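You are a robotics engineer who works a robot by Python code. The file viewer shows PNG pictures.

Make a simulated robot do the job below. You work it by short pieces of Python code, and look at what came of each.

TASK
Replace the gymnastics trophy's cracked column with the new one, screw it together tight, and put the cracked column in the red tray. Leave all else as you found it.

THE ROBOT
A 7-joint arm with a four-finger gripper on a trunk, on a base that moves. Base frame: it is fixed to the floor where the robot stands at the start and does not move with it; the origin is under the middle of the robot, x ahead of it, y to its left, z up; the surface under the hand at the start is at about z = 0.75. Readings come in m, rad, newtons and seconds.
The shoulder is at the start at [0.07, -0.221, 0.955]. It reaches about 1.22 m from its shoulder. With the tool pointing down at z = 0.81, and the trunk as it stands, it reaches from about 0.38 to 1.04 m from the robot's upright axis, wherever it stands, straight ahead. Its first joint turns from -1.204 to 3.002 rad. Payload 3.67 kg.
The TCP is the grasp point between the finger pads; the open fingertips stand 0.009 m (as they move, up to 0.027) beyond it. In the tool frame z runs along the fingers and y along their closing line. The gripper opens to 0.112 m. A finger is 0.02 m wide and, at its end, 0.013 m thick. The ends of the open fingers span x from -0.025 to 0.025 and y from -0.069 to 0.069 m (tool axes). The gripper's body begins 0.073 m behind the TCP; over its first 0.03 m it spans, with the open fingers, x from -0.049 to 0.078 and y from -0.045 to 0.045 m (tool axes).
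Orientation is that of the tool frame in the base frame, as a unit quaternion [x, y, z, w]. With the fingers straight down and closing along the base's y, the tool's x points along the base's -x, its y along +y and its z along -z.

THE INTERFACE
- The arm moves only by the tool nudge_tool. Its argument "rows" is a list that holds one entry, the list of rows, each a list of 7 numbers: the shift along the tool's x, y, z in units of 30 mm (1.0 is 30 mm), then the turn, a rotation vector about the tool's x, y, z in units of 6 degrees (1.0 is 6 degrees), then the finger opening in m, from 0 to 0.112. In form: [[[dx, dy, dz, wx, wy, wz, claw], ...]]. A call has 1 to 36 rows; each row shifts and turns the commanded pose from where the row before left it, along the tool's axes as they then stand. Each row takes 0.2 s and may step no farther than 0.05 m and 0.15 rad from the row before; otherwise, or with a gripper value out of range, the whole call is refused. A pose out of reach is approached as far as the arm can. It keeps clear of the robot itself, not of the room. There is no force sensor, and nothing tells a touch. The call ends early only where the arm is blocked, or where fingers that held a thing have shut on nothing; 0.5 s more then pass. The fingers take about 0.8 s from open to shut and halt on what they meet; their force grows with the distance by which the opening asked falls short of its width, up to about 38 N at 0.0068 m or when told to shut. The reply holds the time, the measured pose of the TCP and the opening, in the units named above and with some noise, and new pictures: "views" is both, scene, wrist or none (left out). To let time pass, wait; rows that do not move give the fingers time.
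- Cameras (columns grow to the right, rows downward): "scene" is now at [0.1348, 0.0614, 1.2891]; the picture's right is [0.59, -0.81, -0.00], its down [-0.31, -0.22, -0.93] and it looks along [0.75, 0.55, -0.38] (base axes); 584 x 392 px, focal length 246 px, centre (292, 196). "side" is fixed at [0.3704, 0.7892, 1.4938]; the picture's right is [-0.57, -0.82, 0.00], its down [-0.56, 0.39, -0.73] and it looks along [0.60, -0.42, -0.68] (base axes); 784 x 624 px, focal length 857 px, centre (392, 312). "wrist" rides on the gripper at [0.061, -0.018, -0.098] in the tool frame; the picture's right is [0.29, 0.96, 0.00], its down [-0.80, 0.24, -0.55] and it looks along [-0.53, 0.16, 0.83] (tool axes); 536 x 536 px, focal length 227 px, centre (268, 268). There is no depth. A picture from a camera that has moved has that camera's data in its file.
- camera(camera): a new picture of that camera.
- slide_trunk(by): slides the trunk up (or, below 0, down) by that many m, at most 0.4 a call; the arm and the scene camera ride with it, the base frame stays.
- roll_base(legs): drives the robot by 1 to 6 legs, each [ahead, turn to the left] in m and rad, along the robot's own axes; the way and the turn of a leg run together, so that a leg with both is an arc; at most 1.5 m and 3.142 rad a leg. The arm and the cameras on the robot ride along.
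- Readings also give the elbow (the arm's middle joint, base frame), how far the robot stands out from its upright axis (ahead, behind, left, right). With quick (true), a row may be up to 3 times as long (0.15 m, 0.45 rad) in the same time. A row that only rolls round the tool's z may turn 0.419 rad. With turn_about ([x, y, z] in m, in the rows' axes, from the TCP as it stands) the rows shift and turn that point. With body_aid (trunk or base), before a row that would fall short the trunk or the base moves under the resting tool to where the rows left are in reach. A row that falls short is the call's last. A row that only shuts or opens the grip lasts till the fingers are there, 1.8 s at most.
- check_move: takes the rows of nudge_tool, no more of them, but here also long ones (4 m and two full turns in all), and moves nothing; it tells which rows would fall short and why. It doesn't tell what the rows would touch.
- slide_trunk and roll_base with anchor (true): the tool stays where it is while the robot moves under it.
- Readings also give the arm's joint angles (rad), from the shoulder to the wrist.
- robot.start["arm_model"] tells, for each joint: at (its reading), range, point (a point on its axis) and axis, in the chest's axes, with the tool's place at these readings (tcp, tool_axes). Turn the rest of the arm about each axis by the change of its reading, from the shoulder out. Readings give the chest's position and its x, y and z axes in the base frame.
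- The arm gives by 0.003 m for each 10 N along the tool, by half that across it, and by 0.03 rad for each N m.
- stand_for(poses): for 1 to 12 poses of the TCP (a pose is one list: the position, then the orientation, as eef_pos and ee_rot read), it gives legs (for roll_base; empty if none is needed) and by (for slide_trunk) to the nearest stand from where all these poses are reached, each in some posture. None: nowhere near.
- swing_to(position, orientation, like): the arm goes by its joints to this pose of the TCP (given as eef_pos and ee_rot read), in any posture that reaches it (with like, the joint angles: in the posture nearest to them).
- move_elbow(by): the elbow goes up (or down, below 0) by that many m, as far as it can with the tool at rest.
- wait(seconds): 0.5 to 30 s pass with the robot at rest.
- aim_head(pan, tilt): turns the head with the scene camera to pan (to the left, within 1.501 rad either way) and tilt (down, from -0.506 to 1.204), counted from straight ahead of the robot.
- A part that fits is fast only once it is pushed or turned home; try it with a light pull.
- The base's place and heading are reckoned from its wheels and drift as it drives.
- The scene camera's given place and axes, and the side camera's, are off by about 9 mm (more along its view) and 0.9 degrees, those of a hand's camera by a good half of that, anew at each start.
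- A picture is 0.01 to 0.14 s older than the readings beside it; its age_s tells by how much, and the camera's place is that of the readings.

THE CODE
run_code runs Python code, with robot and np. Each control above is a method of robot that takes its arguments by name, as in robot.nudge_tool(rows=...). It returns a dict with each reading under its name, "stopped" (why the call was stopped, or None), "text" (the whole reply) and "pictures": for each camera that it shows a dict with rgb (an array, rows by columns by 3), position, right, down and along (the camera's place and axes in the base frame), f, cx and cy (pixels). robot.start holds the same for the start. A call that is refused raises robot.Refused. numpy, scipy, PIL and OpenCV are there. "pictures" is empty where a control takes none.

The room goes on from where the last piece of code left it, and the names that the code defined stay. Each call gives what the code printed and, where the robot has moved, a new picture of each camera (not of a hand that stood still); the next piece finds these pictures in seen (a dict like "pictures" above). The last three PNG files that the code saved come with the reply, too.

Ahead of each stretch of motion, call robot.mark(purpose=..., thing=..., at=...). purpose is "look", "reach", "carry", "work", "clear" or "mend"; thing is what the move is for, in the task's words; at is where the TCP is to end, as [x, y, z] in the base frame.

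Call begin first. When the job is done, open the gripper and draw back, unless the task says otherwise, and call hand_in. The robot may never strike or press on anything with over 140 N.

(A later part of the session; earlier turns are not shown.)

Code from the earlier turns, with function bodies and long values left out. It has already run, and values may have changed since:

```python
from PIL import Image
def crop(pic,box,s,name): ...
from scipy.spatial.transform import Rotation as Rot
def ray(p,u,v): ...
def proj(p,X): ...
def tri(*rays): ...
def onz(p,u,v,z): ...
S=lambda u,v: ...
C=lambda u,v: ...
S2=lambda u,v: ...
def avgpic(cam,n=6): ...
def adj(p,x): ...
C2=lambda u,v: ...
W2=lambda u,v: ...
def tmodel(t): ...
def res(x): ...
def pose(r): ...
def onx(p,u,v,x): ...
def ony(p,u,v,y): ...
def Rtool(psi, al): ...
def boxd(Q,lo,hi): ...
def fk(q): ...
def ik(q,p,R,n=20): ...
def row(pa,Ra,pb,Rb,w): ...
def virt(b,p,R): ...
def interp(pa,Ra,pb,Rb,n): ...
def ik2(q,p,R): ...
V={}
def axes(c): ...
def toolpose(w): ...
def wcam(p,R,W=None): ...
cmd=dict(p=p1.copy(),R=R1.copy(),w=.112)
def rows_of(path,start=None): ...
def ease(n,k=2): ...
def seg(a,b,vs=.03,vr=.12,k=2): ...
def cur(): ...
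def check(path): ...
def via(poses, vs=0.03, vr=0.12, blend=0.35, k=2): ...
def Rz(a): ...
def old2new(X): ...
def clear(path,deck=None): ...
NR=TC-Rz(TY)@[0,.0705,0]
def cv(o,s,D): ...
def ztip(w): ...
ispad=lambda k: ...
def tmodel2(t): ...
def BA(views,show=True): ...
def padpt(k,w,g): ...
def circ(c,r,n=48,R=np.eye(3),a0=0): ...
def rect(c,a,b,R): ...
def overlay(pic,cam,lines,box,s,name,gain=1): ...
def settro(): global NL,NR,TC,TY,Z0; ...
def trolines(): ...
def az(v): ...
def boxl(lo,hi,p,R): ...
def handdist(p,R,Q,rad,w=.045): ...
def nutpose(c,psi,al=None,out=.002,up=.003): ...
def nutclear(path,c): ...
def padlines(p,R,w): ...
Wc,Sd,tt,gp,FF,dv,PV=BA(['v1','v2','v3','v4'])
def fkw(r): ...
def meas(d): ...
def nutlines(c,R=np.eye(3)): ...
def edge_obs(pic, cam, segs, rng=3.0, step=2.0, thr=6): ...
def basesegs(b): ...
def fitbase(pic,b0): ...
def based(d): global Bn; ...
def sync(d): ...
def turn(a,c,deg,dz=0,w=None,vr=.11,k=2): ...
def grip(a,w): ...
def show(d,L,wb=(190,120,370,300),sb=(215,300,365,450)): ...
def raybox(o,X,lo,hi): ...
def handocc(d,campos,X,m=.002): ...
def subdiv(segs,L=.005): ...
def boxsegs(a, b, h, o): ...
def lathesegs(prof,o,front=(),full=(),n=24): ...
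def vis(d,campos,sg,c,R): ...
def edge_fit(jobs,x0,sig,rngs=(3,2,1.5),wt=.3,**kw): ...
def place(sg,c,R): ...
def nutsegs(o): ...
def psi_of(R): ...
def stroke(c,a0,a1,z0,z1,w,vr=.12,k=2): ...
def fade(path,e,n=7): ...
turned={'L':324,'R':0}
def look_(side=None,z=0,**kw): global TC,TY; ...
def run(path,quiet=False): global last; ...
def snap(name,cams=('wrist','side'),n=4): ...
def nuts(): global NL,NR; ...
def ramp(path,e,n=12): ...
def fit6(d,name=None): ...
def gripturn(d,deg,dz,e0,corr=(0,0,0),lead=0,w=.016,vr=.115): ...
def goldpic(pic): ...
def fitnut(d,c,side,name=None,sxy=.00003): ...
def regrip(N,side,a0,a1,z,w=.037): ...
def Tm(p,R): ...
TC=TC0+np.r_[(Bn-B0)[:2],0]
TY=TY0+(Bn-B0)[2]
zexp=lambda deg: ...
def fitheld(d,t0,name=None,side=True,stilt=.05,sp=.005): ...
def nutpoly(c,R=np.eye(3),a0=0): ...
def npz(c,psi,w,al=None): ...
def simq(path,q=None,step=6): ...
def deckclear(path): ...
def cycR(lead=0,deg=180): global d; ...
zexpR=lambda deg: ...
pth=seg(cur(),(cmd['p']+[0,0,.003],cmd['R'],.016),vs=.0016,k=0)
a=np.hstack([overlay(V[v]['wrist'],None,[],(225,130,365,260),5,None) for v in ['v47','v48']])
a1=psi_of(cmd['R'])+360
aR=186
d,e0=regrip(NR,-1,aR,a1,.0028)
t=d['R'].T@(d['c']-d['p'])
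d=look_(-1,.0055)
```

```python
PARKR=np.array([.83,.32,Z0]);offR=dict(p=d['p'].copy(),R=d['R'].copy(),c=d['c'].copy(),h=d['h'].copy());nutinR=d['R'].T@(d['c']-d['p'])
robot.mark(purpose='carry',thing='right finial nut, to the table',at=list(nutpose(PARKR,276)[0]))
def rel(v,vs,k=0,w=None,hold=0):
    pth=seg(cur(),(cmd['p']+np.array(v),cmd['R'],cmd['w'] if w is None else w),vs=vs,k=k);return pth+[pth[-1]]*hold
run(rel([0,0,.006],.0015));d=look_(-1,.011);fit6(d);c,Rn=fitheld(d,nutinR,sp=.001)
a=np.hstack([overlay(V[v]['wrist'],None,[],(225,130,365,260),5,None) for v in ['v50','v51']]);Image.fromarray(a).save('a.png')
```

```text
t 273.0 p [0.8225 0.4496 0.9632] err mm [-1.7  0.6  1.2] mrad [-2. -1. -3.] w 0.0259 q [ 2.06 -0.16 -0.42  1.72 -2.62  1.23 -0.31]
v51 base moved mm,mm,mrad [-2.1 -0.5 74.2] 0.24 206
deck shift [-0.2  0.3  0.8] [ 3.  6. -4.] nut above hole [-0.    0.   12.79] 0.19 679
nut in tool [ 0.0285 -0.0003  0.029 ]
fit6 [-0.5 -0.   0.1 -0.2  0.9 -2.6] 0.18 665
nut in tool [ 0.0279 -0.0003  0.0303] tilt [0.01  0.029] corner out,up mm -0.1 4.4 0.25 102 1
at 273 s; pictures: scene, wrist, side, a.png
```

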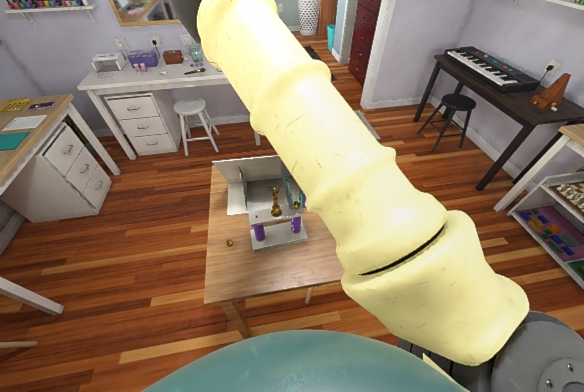

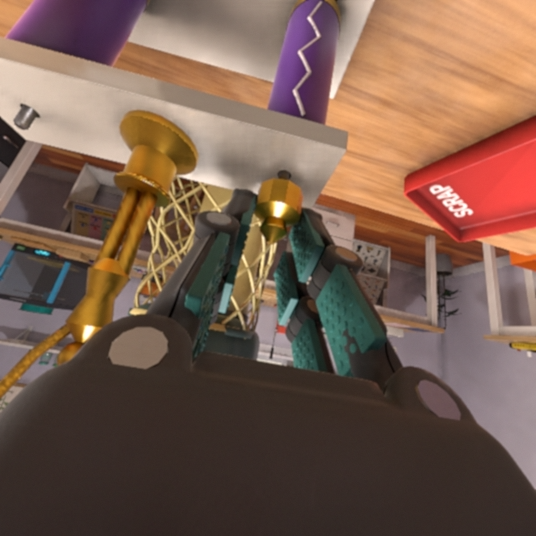

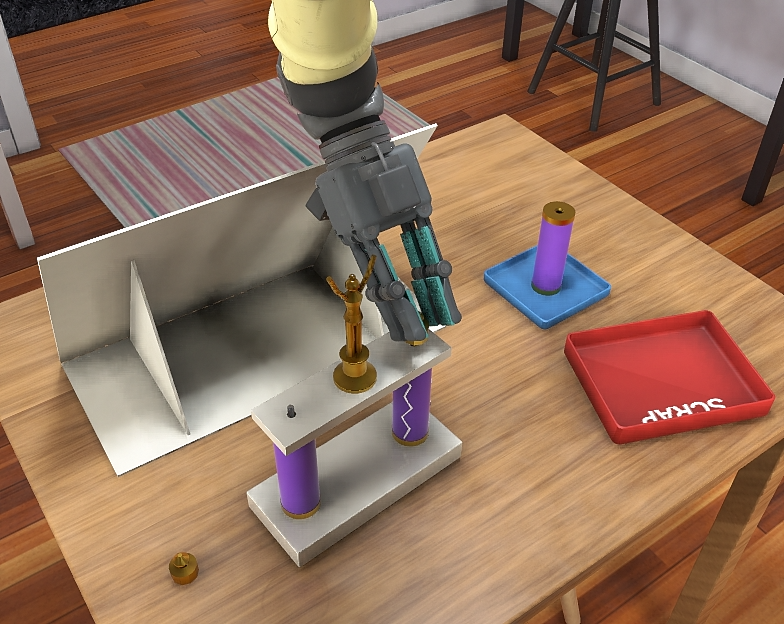

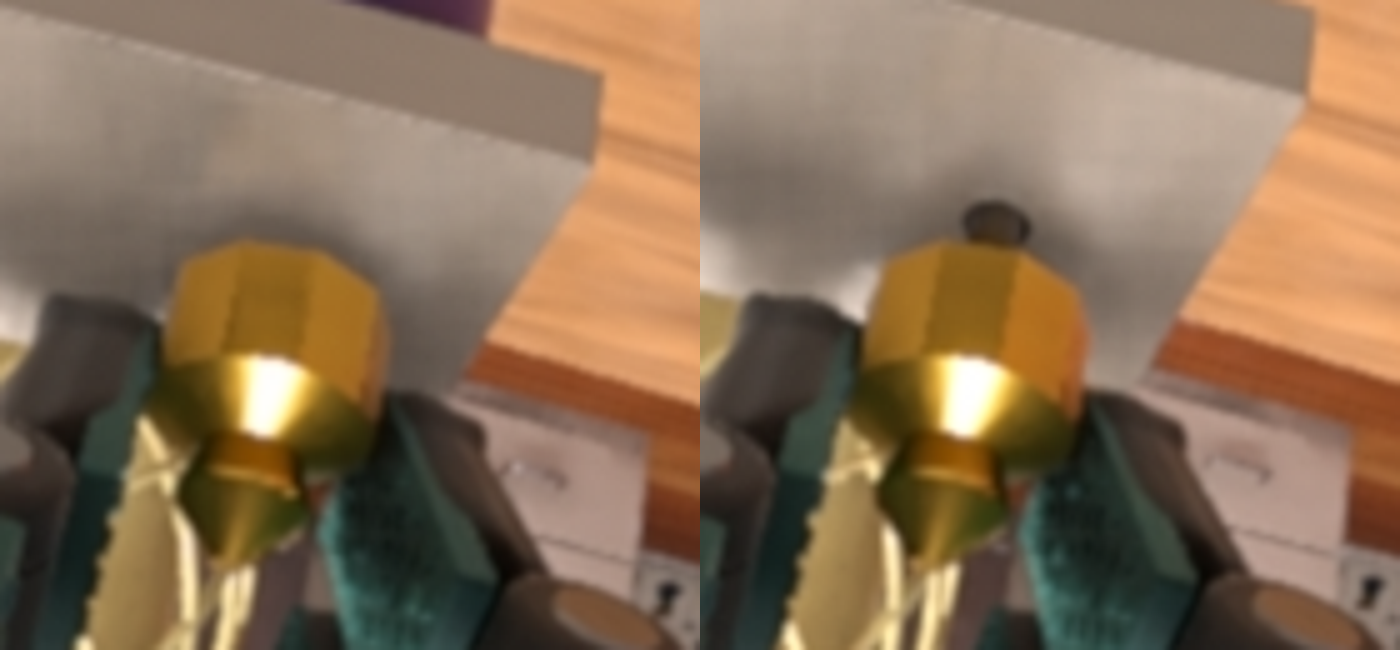

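```python
run(rel([0,0,.012],.004,1));d=look_();c,Rn=fitheld(d,nutinR,'b.png',sp=.0015)
t=d['R'].T@(c-d['p']);assert np.linalg.norm(t-nutinR)<.002,'slid'
Rk=Rtool(265,40);pk=PARKR-Rk@nutinR
NC=old2new([.947,.131,.7495]);NC[2]=Z0+.002
def colclear(path,c):
    Q=np.array([c+[0,0,z] for z in np.linspace(.01,.112,8)]);return round(min(handdist(p,R,Q,np.full(8,.02),w) for p,R,w in path),4)
pth=via([cur(),(cmd['p']+[0,-.05,.005],Rtool(335,40),.016),([pk[0],pk[1],cmd['p'][2]-.03],Rtool(275,40),.016),(pk+[0,0,.012],Rk,.016)],vs=.022,blend=.4)
pth+=seg(pth[-1],(pk+[0,0,-.002],Rk,.016),vs=.005,k=1);pth+=[pth[-1]];t=check(pth)['text'];print(t,len(pth),clear(pth),deckclear(pth),colclear(pth,NC))
assert t.startswith('every') and colclear(pth,NC)>.015 and deckclear(pth)>.01
run(pth);d=look_()
show(d,nutpoly(d['p']+d['R']@nutinR),sb=(400,290,550,440))
```

```text
t 274.2 p [0.8234 0.4511 0.9733] err mm [ 0.9  2.2 -2.1] mrad [ 0. -3. -1.] w 0.0259 q [ 2.08 -0.17 -0.43  1.73 -2.62  1.24 -0.31]
v52 base moved mm,mm,mrad [-2.1 -0.5 74.3] 0.24 206
nut in tool [0.027  0.0003 0.0315] tilt [-0.01  0.04] corner out,up mm 1.4 4.8 0.22 107 2
every row is in reach 25 (np.float64(0.0229), np.float64(0.0318)) 0.0169 0.091
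t 279.5 p [0.83   0.32   0.7933] err mm [ 0.1 -1.9  1.5] mrad [-0. -7.  1.] w 0.0259 q [ 1.9   0.38 -0.4   1.87 -1.62  0.96 -0.02]
v53 base moved mm,mm,mrad [-2.  -0.3 75.1] 0.26 215
at 279 s; pictures: scene, wrist, side, b.png, a.png
```

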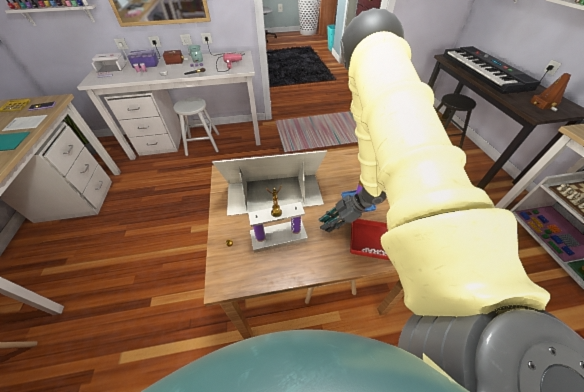

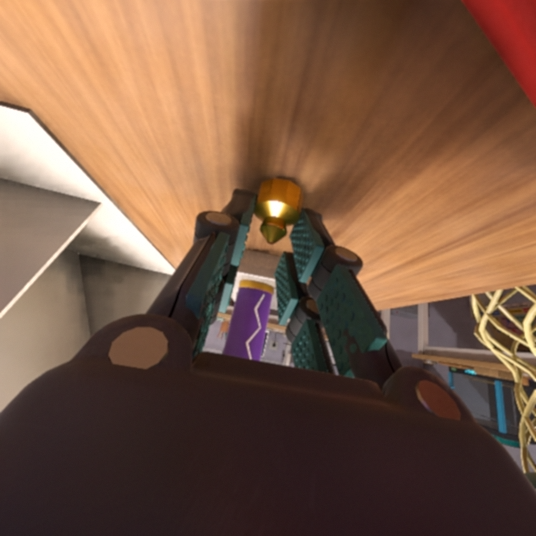

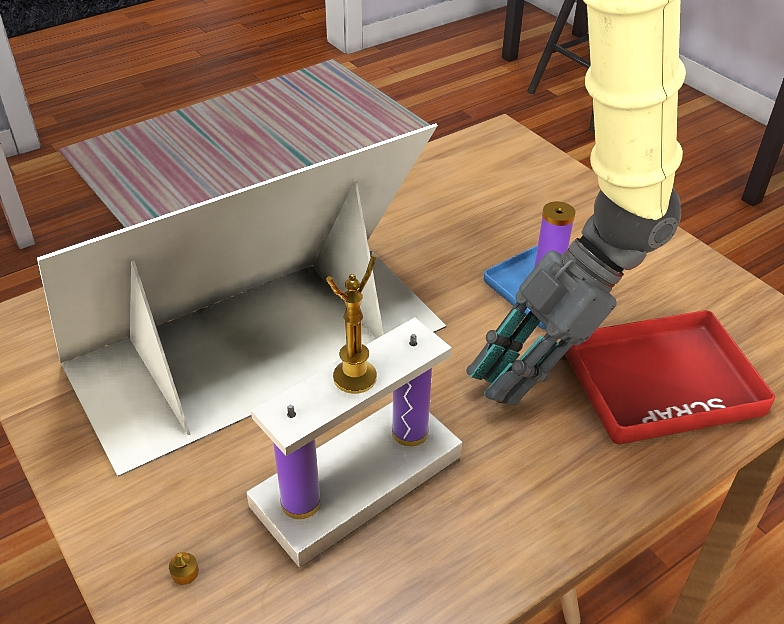

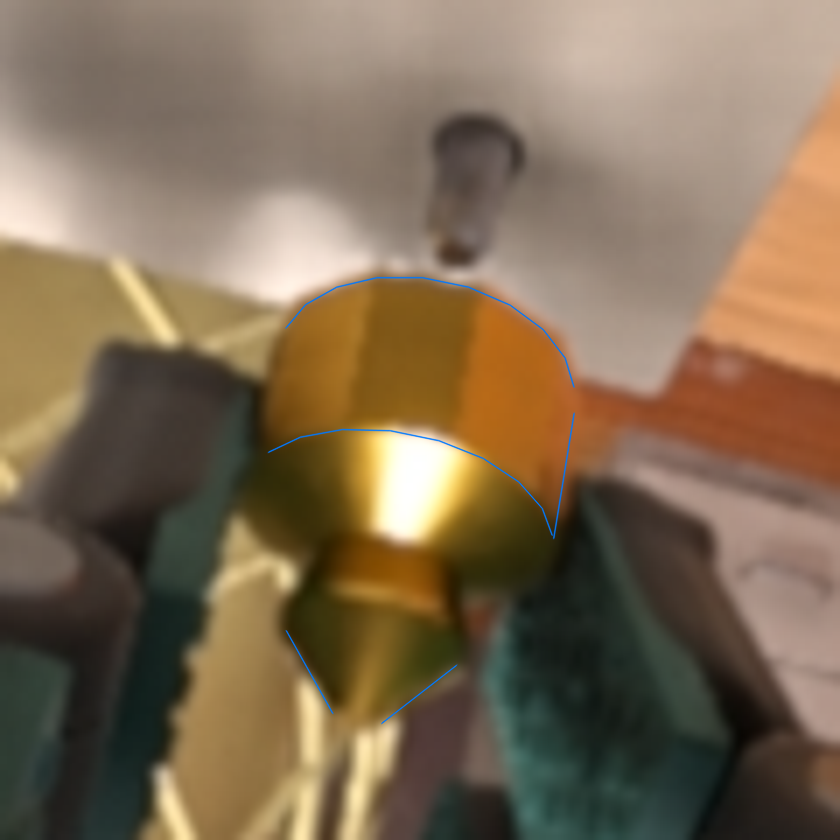

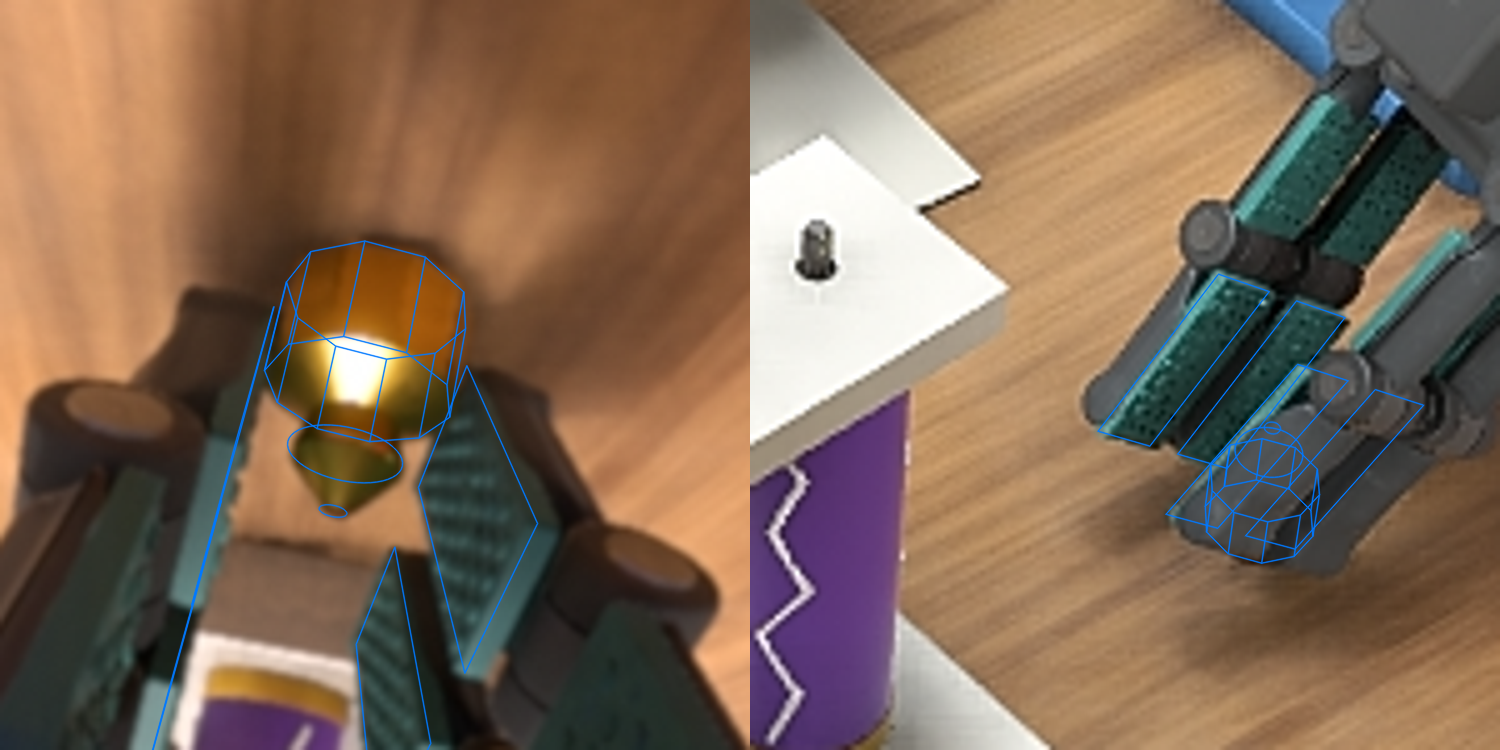

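```python
pth=rel([0,0,-.0015],.002);run(pth+grip(pth[-1],.04));d=look_();parkR=dict(p=d['p'].copy(),R=d['R'].copy(),v=d['name'])
a=np.hstack([overlay(x['wrist'],None,[],(225,150,335,260),4.5,None) for x in [V['v53'],d]]);Image.fromarray(a).save('b.png')
def deckpose(c,yaw,w=.056,depth=.0092,e=.004):
    R=Rtool(270+np.degrees(yaw),50);return np.array(c)+Rz(yaw)@[0,-e,-depth]-R@[.025,0,.0253],R,w
g=deckpose(TC,TY,.072);pre=(g[0]+Rz(TY)@[0,-.022,.028],g[1],.072)
pth=via([cur(),(cmd['p']+[0,-.015,.07],cmd['R'],.05),(g[0]+[.012,-.13,.07],Rtool(275,48),.072),pre],vs=.03)
t=check(pth+[g])['text'];print(t,len(pth),clear(pth),clear([deckpose(TC,TY)]),deckclear(pth),nutclear(pth,PARKR))
assert t.startswith('every') and deckclear(pth)>.01 and clear(pth)[0]>.01
robot.mark(purpose='reach',thing='top deck of the trophy',at=list(g[0]))
run(pth);d=look_();show(d,trolines(),wb=(140,40,420,360),sb=(270,240,480,460))
```

```text
t 280.1 p [0.8303 0.3207 0.7916] err mm [ 0.4  1.3 -0.4] mrad [-1.  1. -0.] w 0.04 q [ 1.89  0.38 -0.4   1.87 -1.62  0.96 -0.01]
v54 base moved mm,mm,mrad [-2.  -0.3 75.1] 0.25 215
every row is in reach 14 (np.float64(0.0255), np.float64(0.1156)) (np.float64(0.009), np.float64(0.1197)) 0.0199 0.0071
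t 283.3 p [0.8224 0.4901 0.9622] err mm [ 0.9  0.7 -1.1] mrad [-6.  3.  3.] w 0.0706 q [ 2.17  0.16 -0.34  2.03 -1.74  1.07  0.15]
v55 base moved mm,mm,mrad [-2.1 -0.6 72.1] 0.22 213
at 283 s; pictures: scene, wrist, side, b.png, a.png
```

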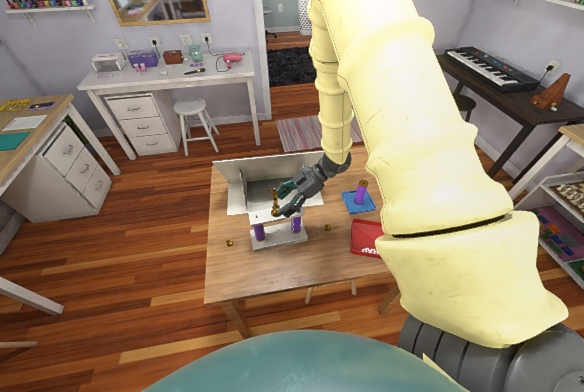

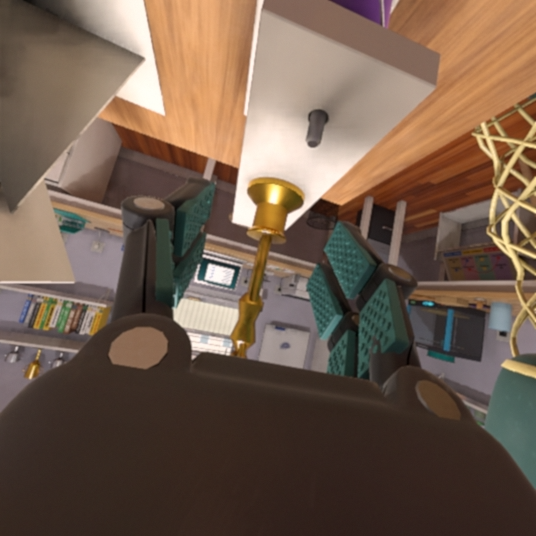

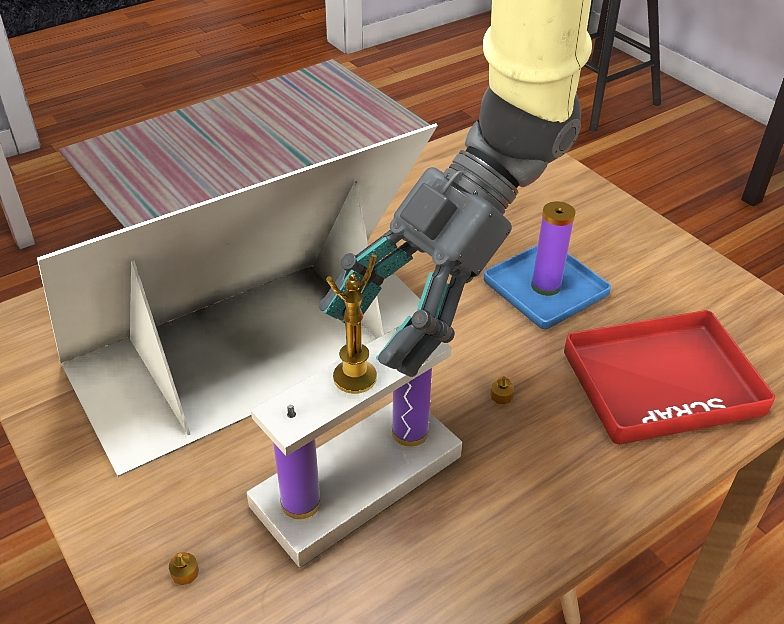

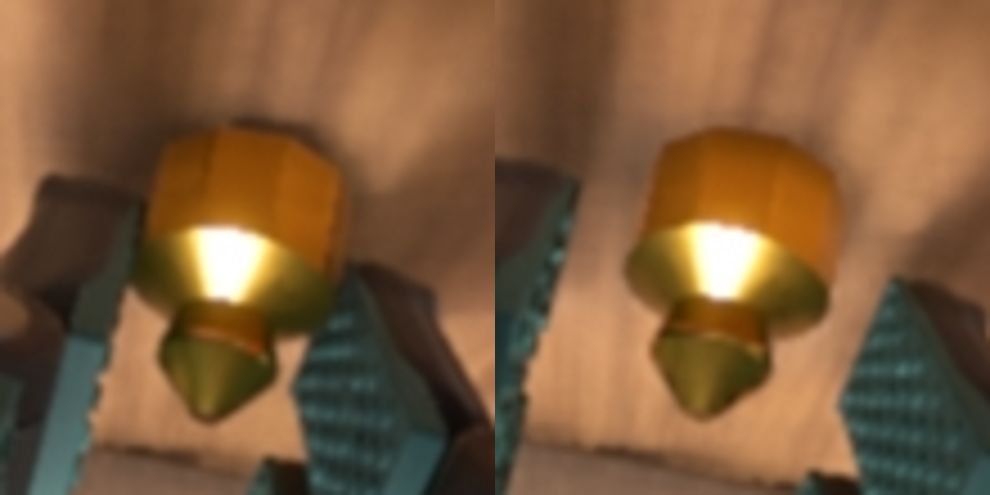

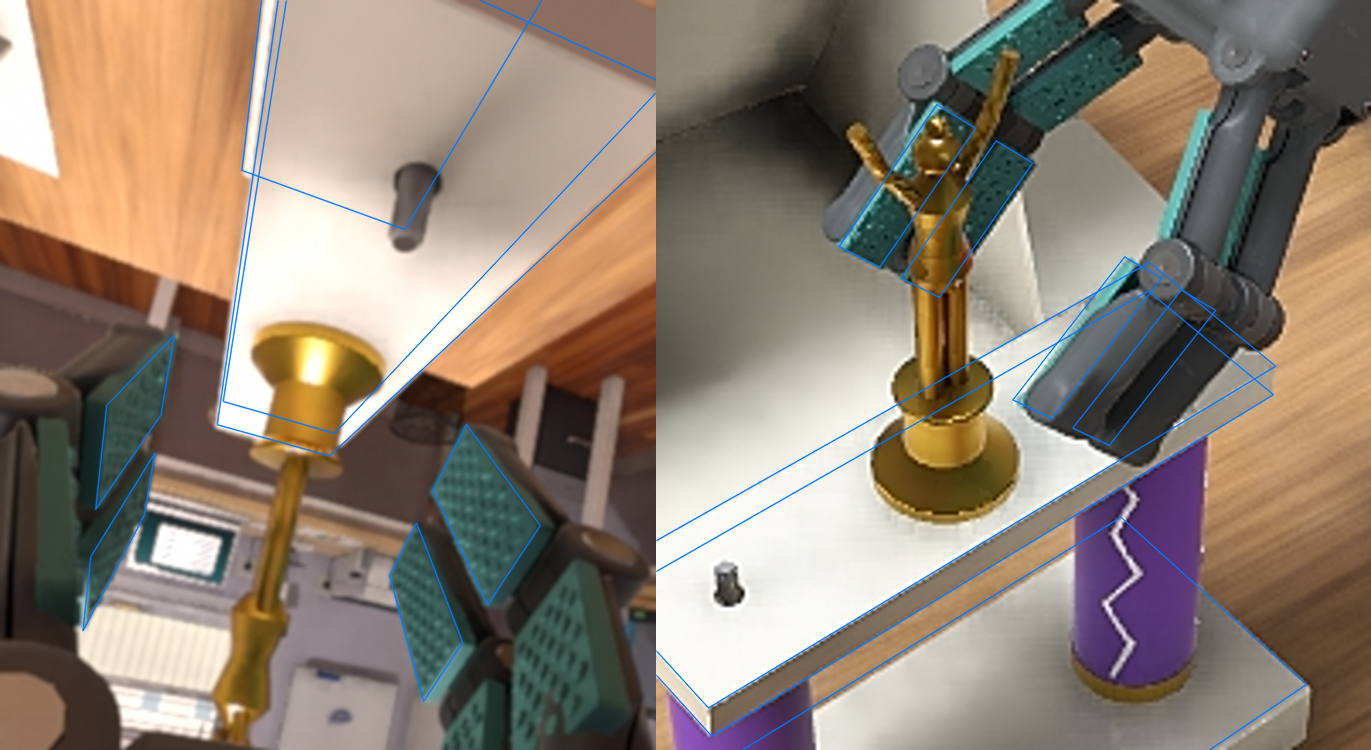

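```python
def decksegs(d,o,c,R):
    ol=R.T@(o-c)
    return vis(d,o,boxsegs(tt[7],tt[8],tt[10],ol),c,R),vis(d,o,lathesegs([((.0105,.011),(.0105,.022))],ol,front=[(.0195,0)]),c,R)
def fitdeck(d,c,R,name=None,sig=(.002,.002,.001,.005,.005,.01),rngs=(4,2.5,1.5),boxes=((140,0,536,330),(230,240,480,470))):
    cam0=wcam(d['p'],d['R'],Wc);sw,gw=decksegs(d,cam0['position'],c,R);ss,gs=decksegs(d,Sd['position'],c,R)
    P_=lambda x:(c+x[:3],Rot.from_rotvec(x[3:6]).as_matrix()@R);Hd=lambda x:(d['p']+x[6:9],Rot.from_rotvec(x[9:12]).as_matrix()@d['R'])
    f=lambda x:(wcam(*Hd(x),Wc),place(sw+gw,*P_(x)));g=lambda x:(Sd,place(ss+gs,*P_(x)))
    x,e,n=edge_fit([(d['wrist'],f),(d['side'],g)],np.zeros(12),list(sig)+[.0006]*3+[.002]*3,rngs=rngs,step=2.5)
    if name:
        a=overlay(d['wrist'],f(x)[0],[np.array(s) for s in f(x)[1]],boxes[0],800/(boxes[0][3]-boxes[0][1]),None);b=overlay(d['side'],Sd,[np.array(s) for s in g(x)[1]],boxes[1],800/(boxes[1][3]-boxes[1][1]),None);h=min(len(a),len(b))
        Image.fromarray(np.hstack([a[:h],b[:h]])).save(name)
    cc,RR=P_(x);hp,hR=Hd(x)
    print('deck',cc,'rpy mrad',(Rot.from_matrix(RR).as_euler('xyz')*1e3).round(1),'hand adj',(x[6:]*1e3).round(1),'corner in deck',(RR.T@(hp+hR@[.025,0,.0253]-cc)*1e3).round(1),e,n)
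    return cc,RR,hp,hR
cc,RR,hp,hR=fitdeck(d,TC,Rz(TY));yaw=Rot.from_matrix(RR).as_euler('xyz')[2]
cmd.update(p=hp,R=hR)
pth=seg(cur(),deckpose(cc,yaw,.066),vs=.01,k=2);run(pth+[pth[-1]]);d=look_();cc,RR,hp,hR=fitdeck(d,TC,Rz(TY),'a.png')
```

```text
deck [0.8178 0.5188 0.9092] rpy mrad [  3.7   2.1 106.9] hand adj [-0.5 -0.5 -0.4 -1.3  0.   0.4] corner in deck [  0.9 -26.5  17.2] 0.11 511
t 284.8 p [0.8172 0.5137 0.9362] err mm [-1.4  2.2  0.8] mrad [3. 4. 3.] w 0.0673 q [ 2.13  0.16 -0.29  2.02 -1.69  1.04  0.11]
v56 base moved mm,mm,mrad [-2.1 -0.6 71.3] 0.22 210
deck [0.8178 0.5187 0.9092] rpy mrad [  2.9   2.5 105.7] hand adj [-0.6  0.3 -0.7 -1.  -0.4  0.6] corner in deck [-1.8 -2.  -8.8] 0.13 443
at 285 s; pictures: scene, wrist, side, a.png
```

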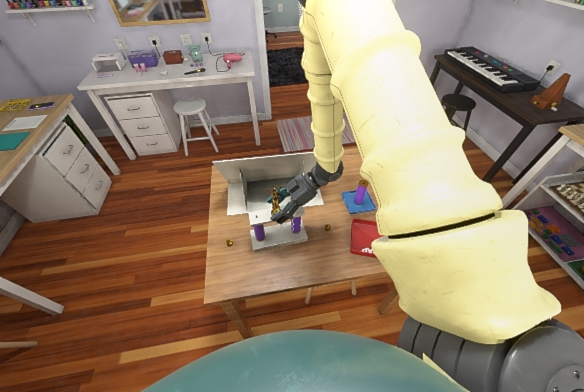

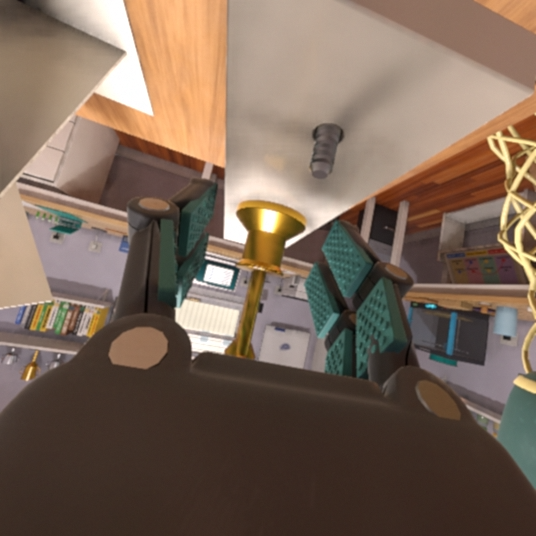

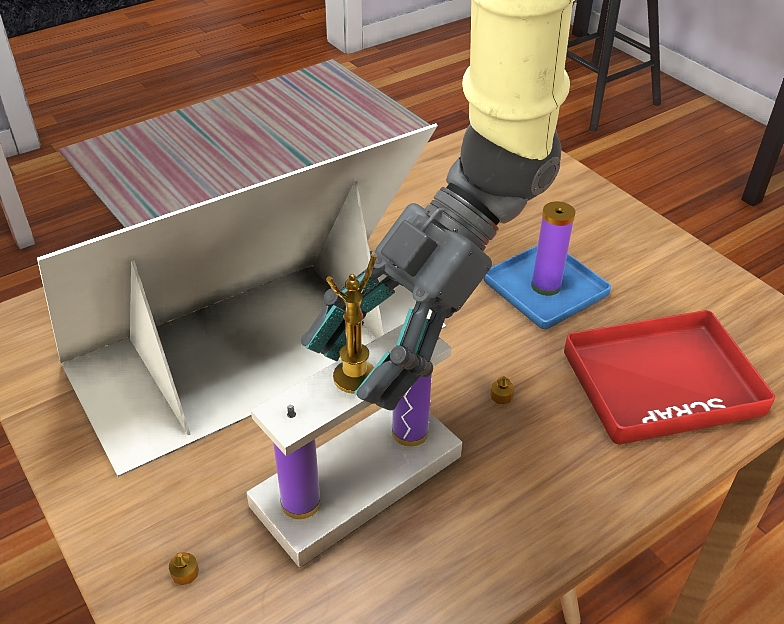

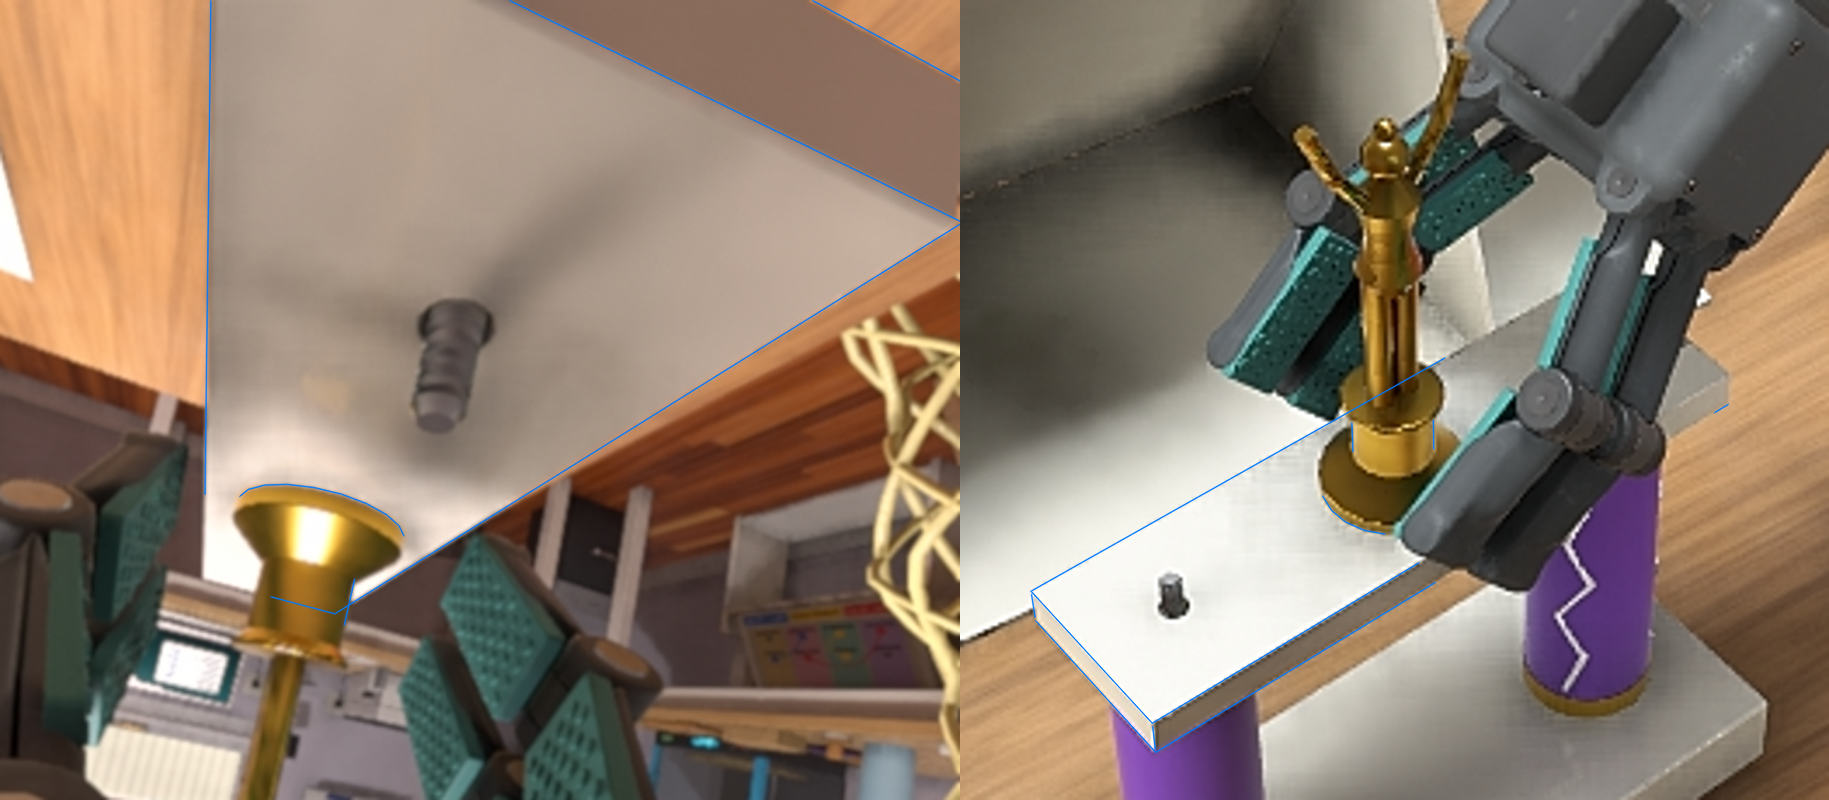

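```python
DECK0=(cc.copy(),RR.copy());yaw=Rot.from_matrix(RR).as_euler('xyz')[2]
pth=rel(Rz(yaw)@[.0016,-.001,-.0006],.002,w=.061,hold=1);run(pth+grip(pth[-1],.046))
d=look_();cc,RR,hp,hR=fitdeck(d,TC,Rz(TY));gD=d['name']
PARKD=np.array([.69,.52,Z0+tt[10]])
robot.mark(purpose='carry',thing='top deck of the trophy, to the table',at=list(deckpose(PARKD,yaw)[0]))
dk=(hR.T@(cc-hp),hR.T@RR)
run(rel([0,0,.008],.002));d=look_();cc,RR,hp,hR=fitdeck(d,d['p']+d['R']@dk[0],d['R']@dk[1],'a.png')
```

```text
t 286.0 p [0.8195 0.5116 0.9365] err mm [ 0.5 -0.5  0.7] mrad [ 1.  1. -8.] w 0.0539 q [ 2.13  0.16 -0.29  2.02 -1.68  1.04  0.12]
v57 base moved mm,mm,mrad [-2.2 -0.6 71.1] 0.19 210
deck [0.8177 0.5187 0.9095] rpy mrad [  4.4   3.7 106.8] hand adj [-0.6  0.4 -0.8 -1.3 -0.6  0.5] corner in deck [ 0.1 -3.9 -9. ] 0.14 465
t 287.5 p [0.8196 0.5113 0.9432] err mm [ 0.4  0.2 -1.5] mrad [-3. -1. -1.] w 0.0539 q [ 2.14  0.16 -0.29  2.03 -1.69  1.04  0.12]
v58 base moved mm,mm,mrad [-2.2 -0.6 71.1] 0.2 210
deck [0.818  0.5184 0.9162] rpy mrad [  3.2   4.8 106.5] hand adj [-0.8  0.3 -0.6 -0.7  0.   0.7] corner in deck [ 0.1 -3.9 -9.1] 0.15 477
at 287 s; pictures: scene, wrist, side, a.png
```

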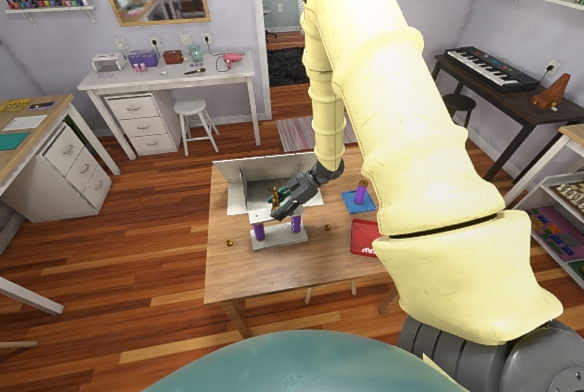

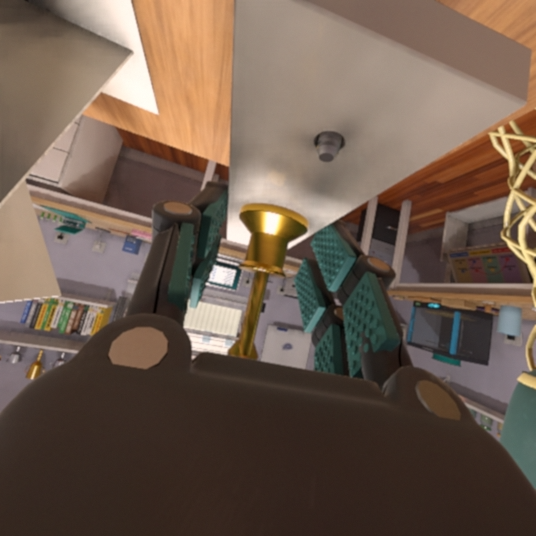

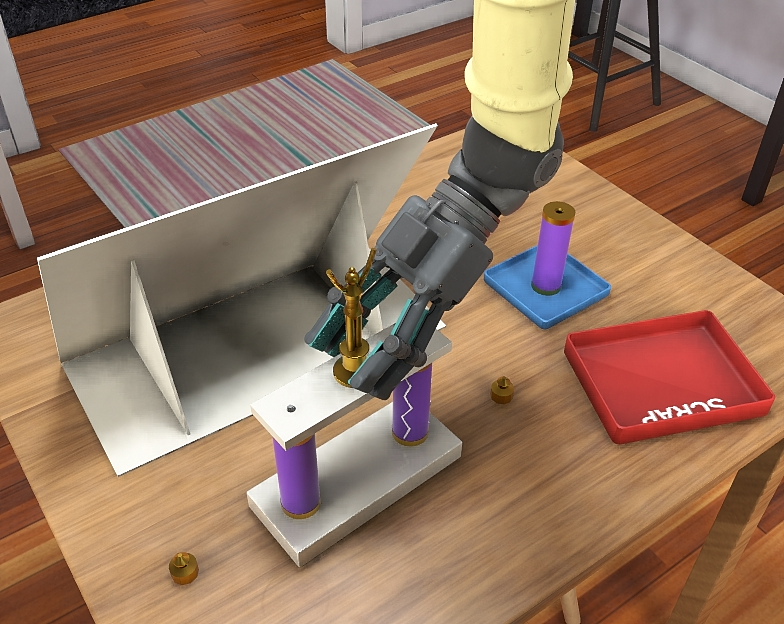

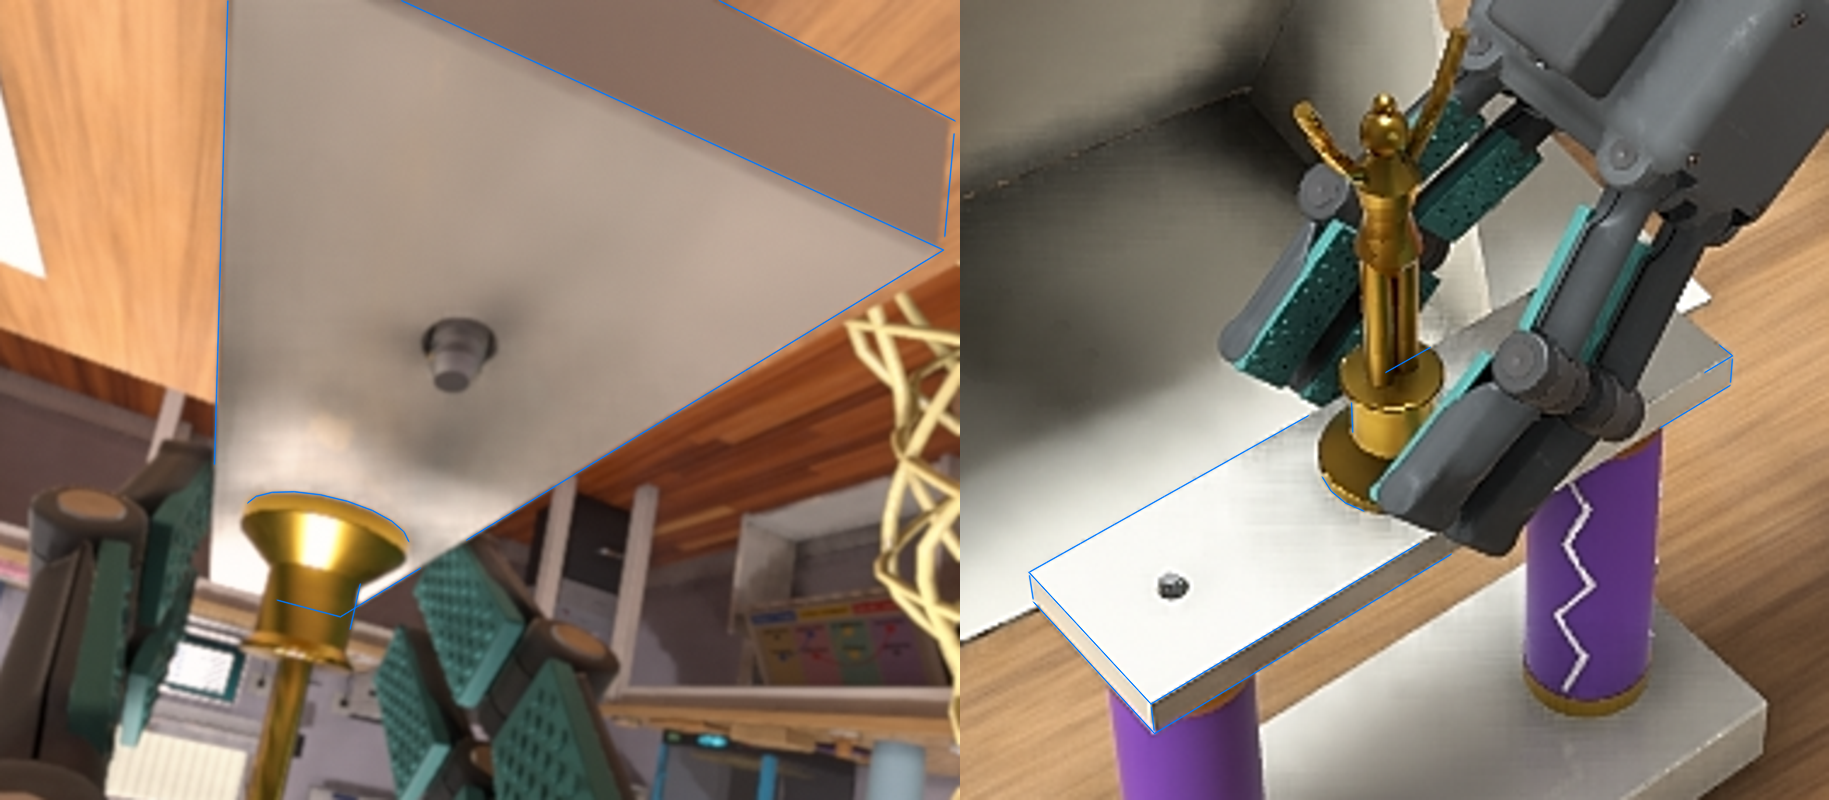

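```python
dk=(hR.T@(cc-hp),hR.T@RR)
pth=rel([0,0,.019],.0028);pth+=seg(pth[-1],(pth[-1][0]+[0,0,.012],*pth[-1][1:]),vs=.005,k=0)
run(pth);d=look_();cc,RR,hp,hR=fitdeck(d,d['p']+d['R']@dk[0],d['R']@dk[1],'a.png')
```

```text
t 289.9 p [0.8202 0.512  0.9744] err mm [0.4 1.2 0.3] mrad [-1. -1.  0.] w 0.0539 q [ 2.2   0.14 -0.31  2.05 -1.71  1.06  0.16]
v59 base moved mm,mm,mrad [-2.2 -0.6 71.3] 0.19 208
deck [0.8179 0.5193 0.9473] rpy mrad [  3.4   4.  106.7] hand adj [-0.9  0.7 -0.7 -0.6  0.   0.5] corner in deck [ 0.1 -4.  -9. ] 0.14 488
at 290 s; pictures: scene, wrist, side, a.png
```

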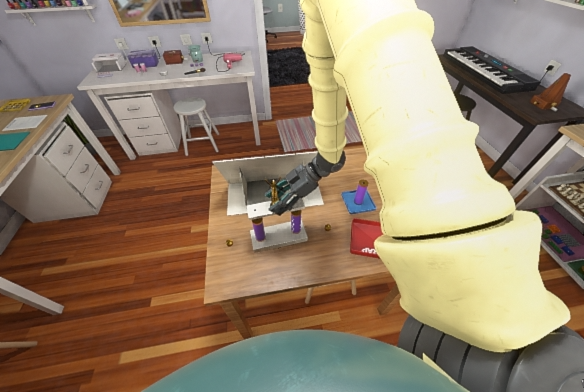

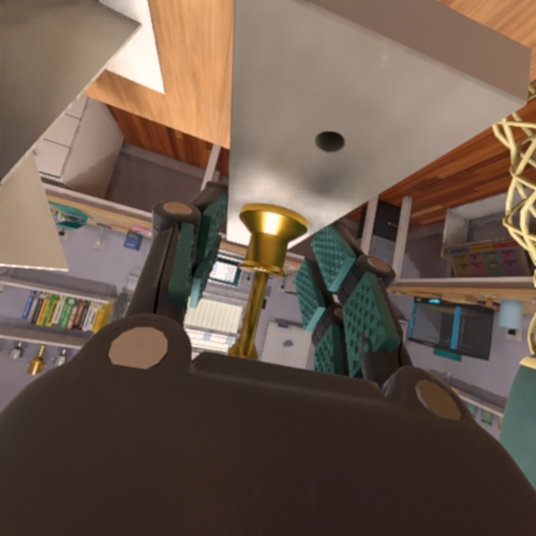

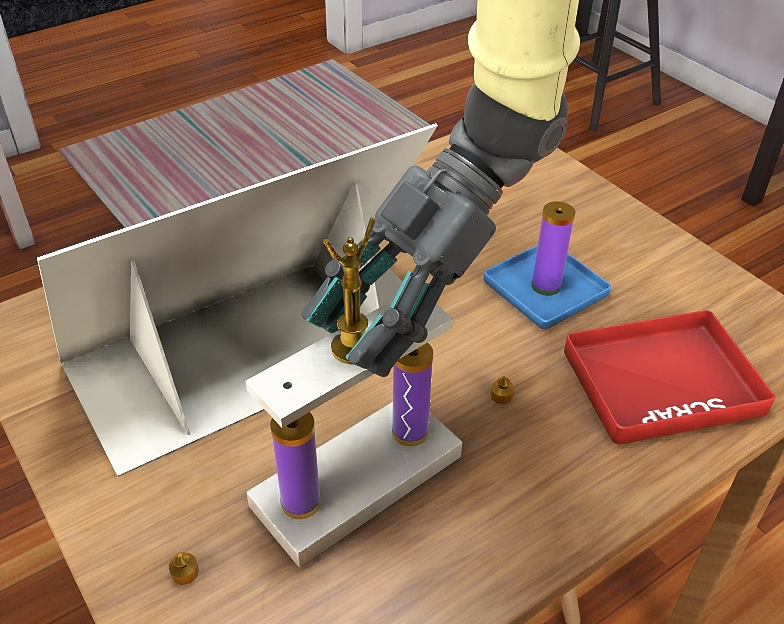

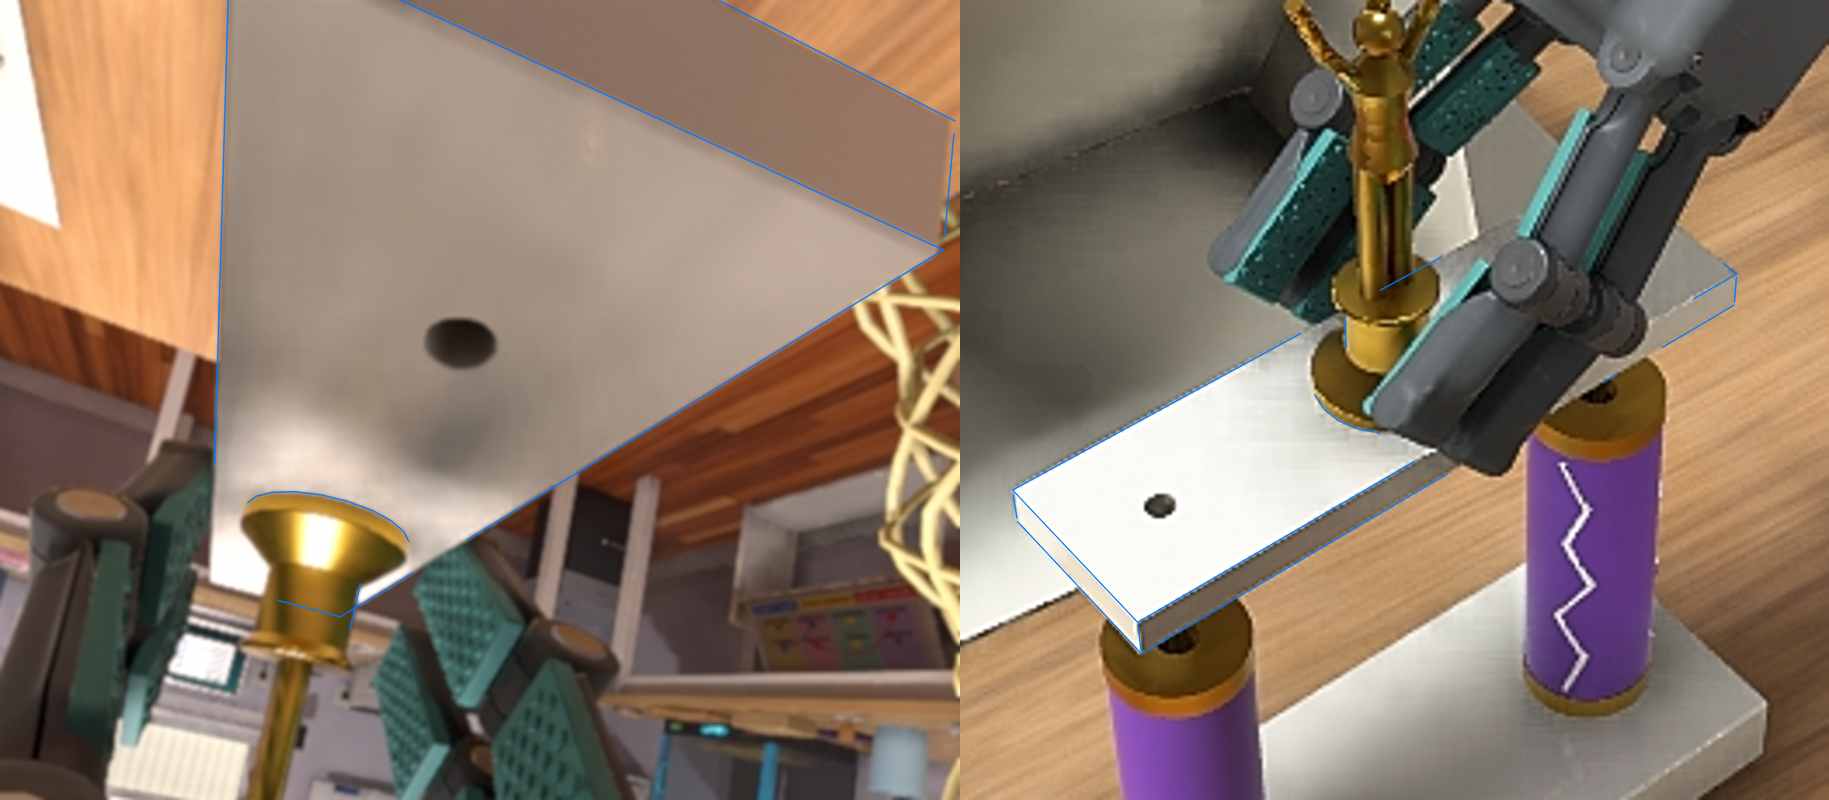

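```python
dk=(hR.T@(cc-hp),hR.T@RR);PARKD=np.array([.695,.49,.7505+tt[10]]);Rk=deckpose(PARKD,yaw)[1];pk=PARKD-Rk@dk[0]
robot.mark(purpose='carry',thing='top deck of the trophy, to the table',at=list(pk))
pth=via([cur(),([pk[0],pk[1],cmd['p'][2]+.003],Rk,.046),(pk+[0,0,.012],Rk,.046)],vs=.02,blend=.3)
pth+=seg(pth[-1],(pk+[0,0,.0005],Rk,.046),vs=.004,k=1);pth+=[pth[-1]];t=check(pth)['text'];print(t,len(pth));assert t.startswith('every')
run(pth);d=look_();BX=((140,0,536,330),(310,400,560,624));cc,RR,hp,hR=fitdeck(d,d['p']+d['R']@dk[0],d['R']@dk[1],'a.png',boxes=BX);print('underside',cc[2]-tt[10])
```

```text
every row is in reach 22
t 294.3 p [0.6979 0.4833 0.7896] err mm [2.  0.5 0.8] mrad [ 1. -5.  5.] w 0.0539 q [ 1.84  0.28 -0.2   2.08 -1.48  1.   -0.32]
v60 base moved mm,mm,mrad [-1.9  0.5 76.8] 0.21 214
deck [0.6961 0.4904 0.7628] rpy mrad [  2.6  -4.  116. ] hand adj [-1.   0.1 -0.4 -0.2  0.5  0.6] corner in deck [ 0.2 -4.  -9. ] 0.16 451
underside 0.7514310577768192
at 294 s; pictures: scene, wrist, side, a.png
```

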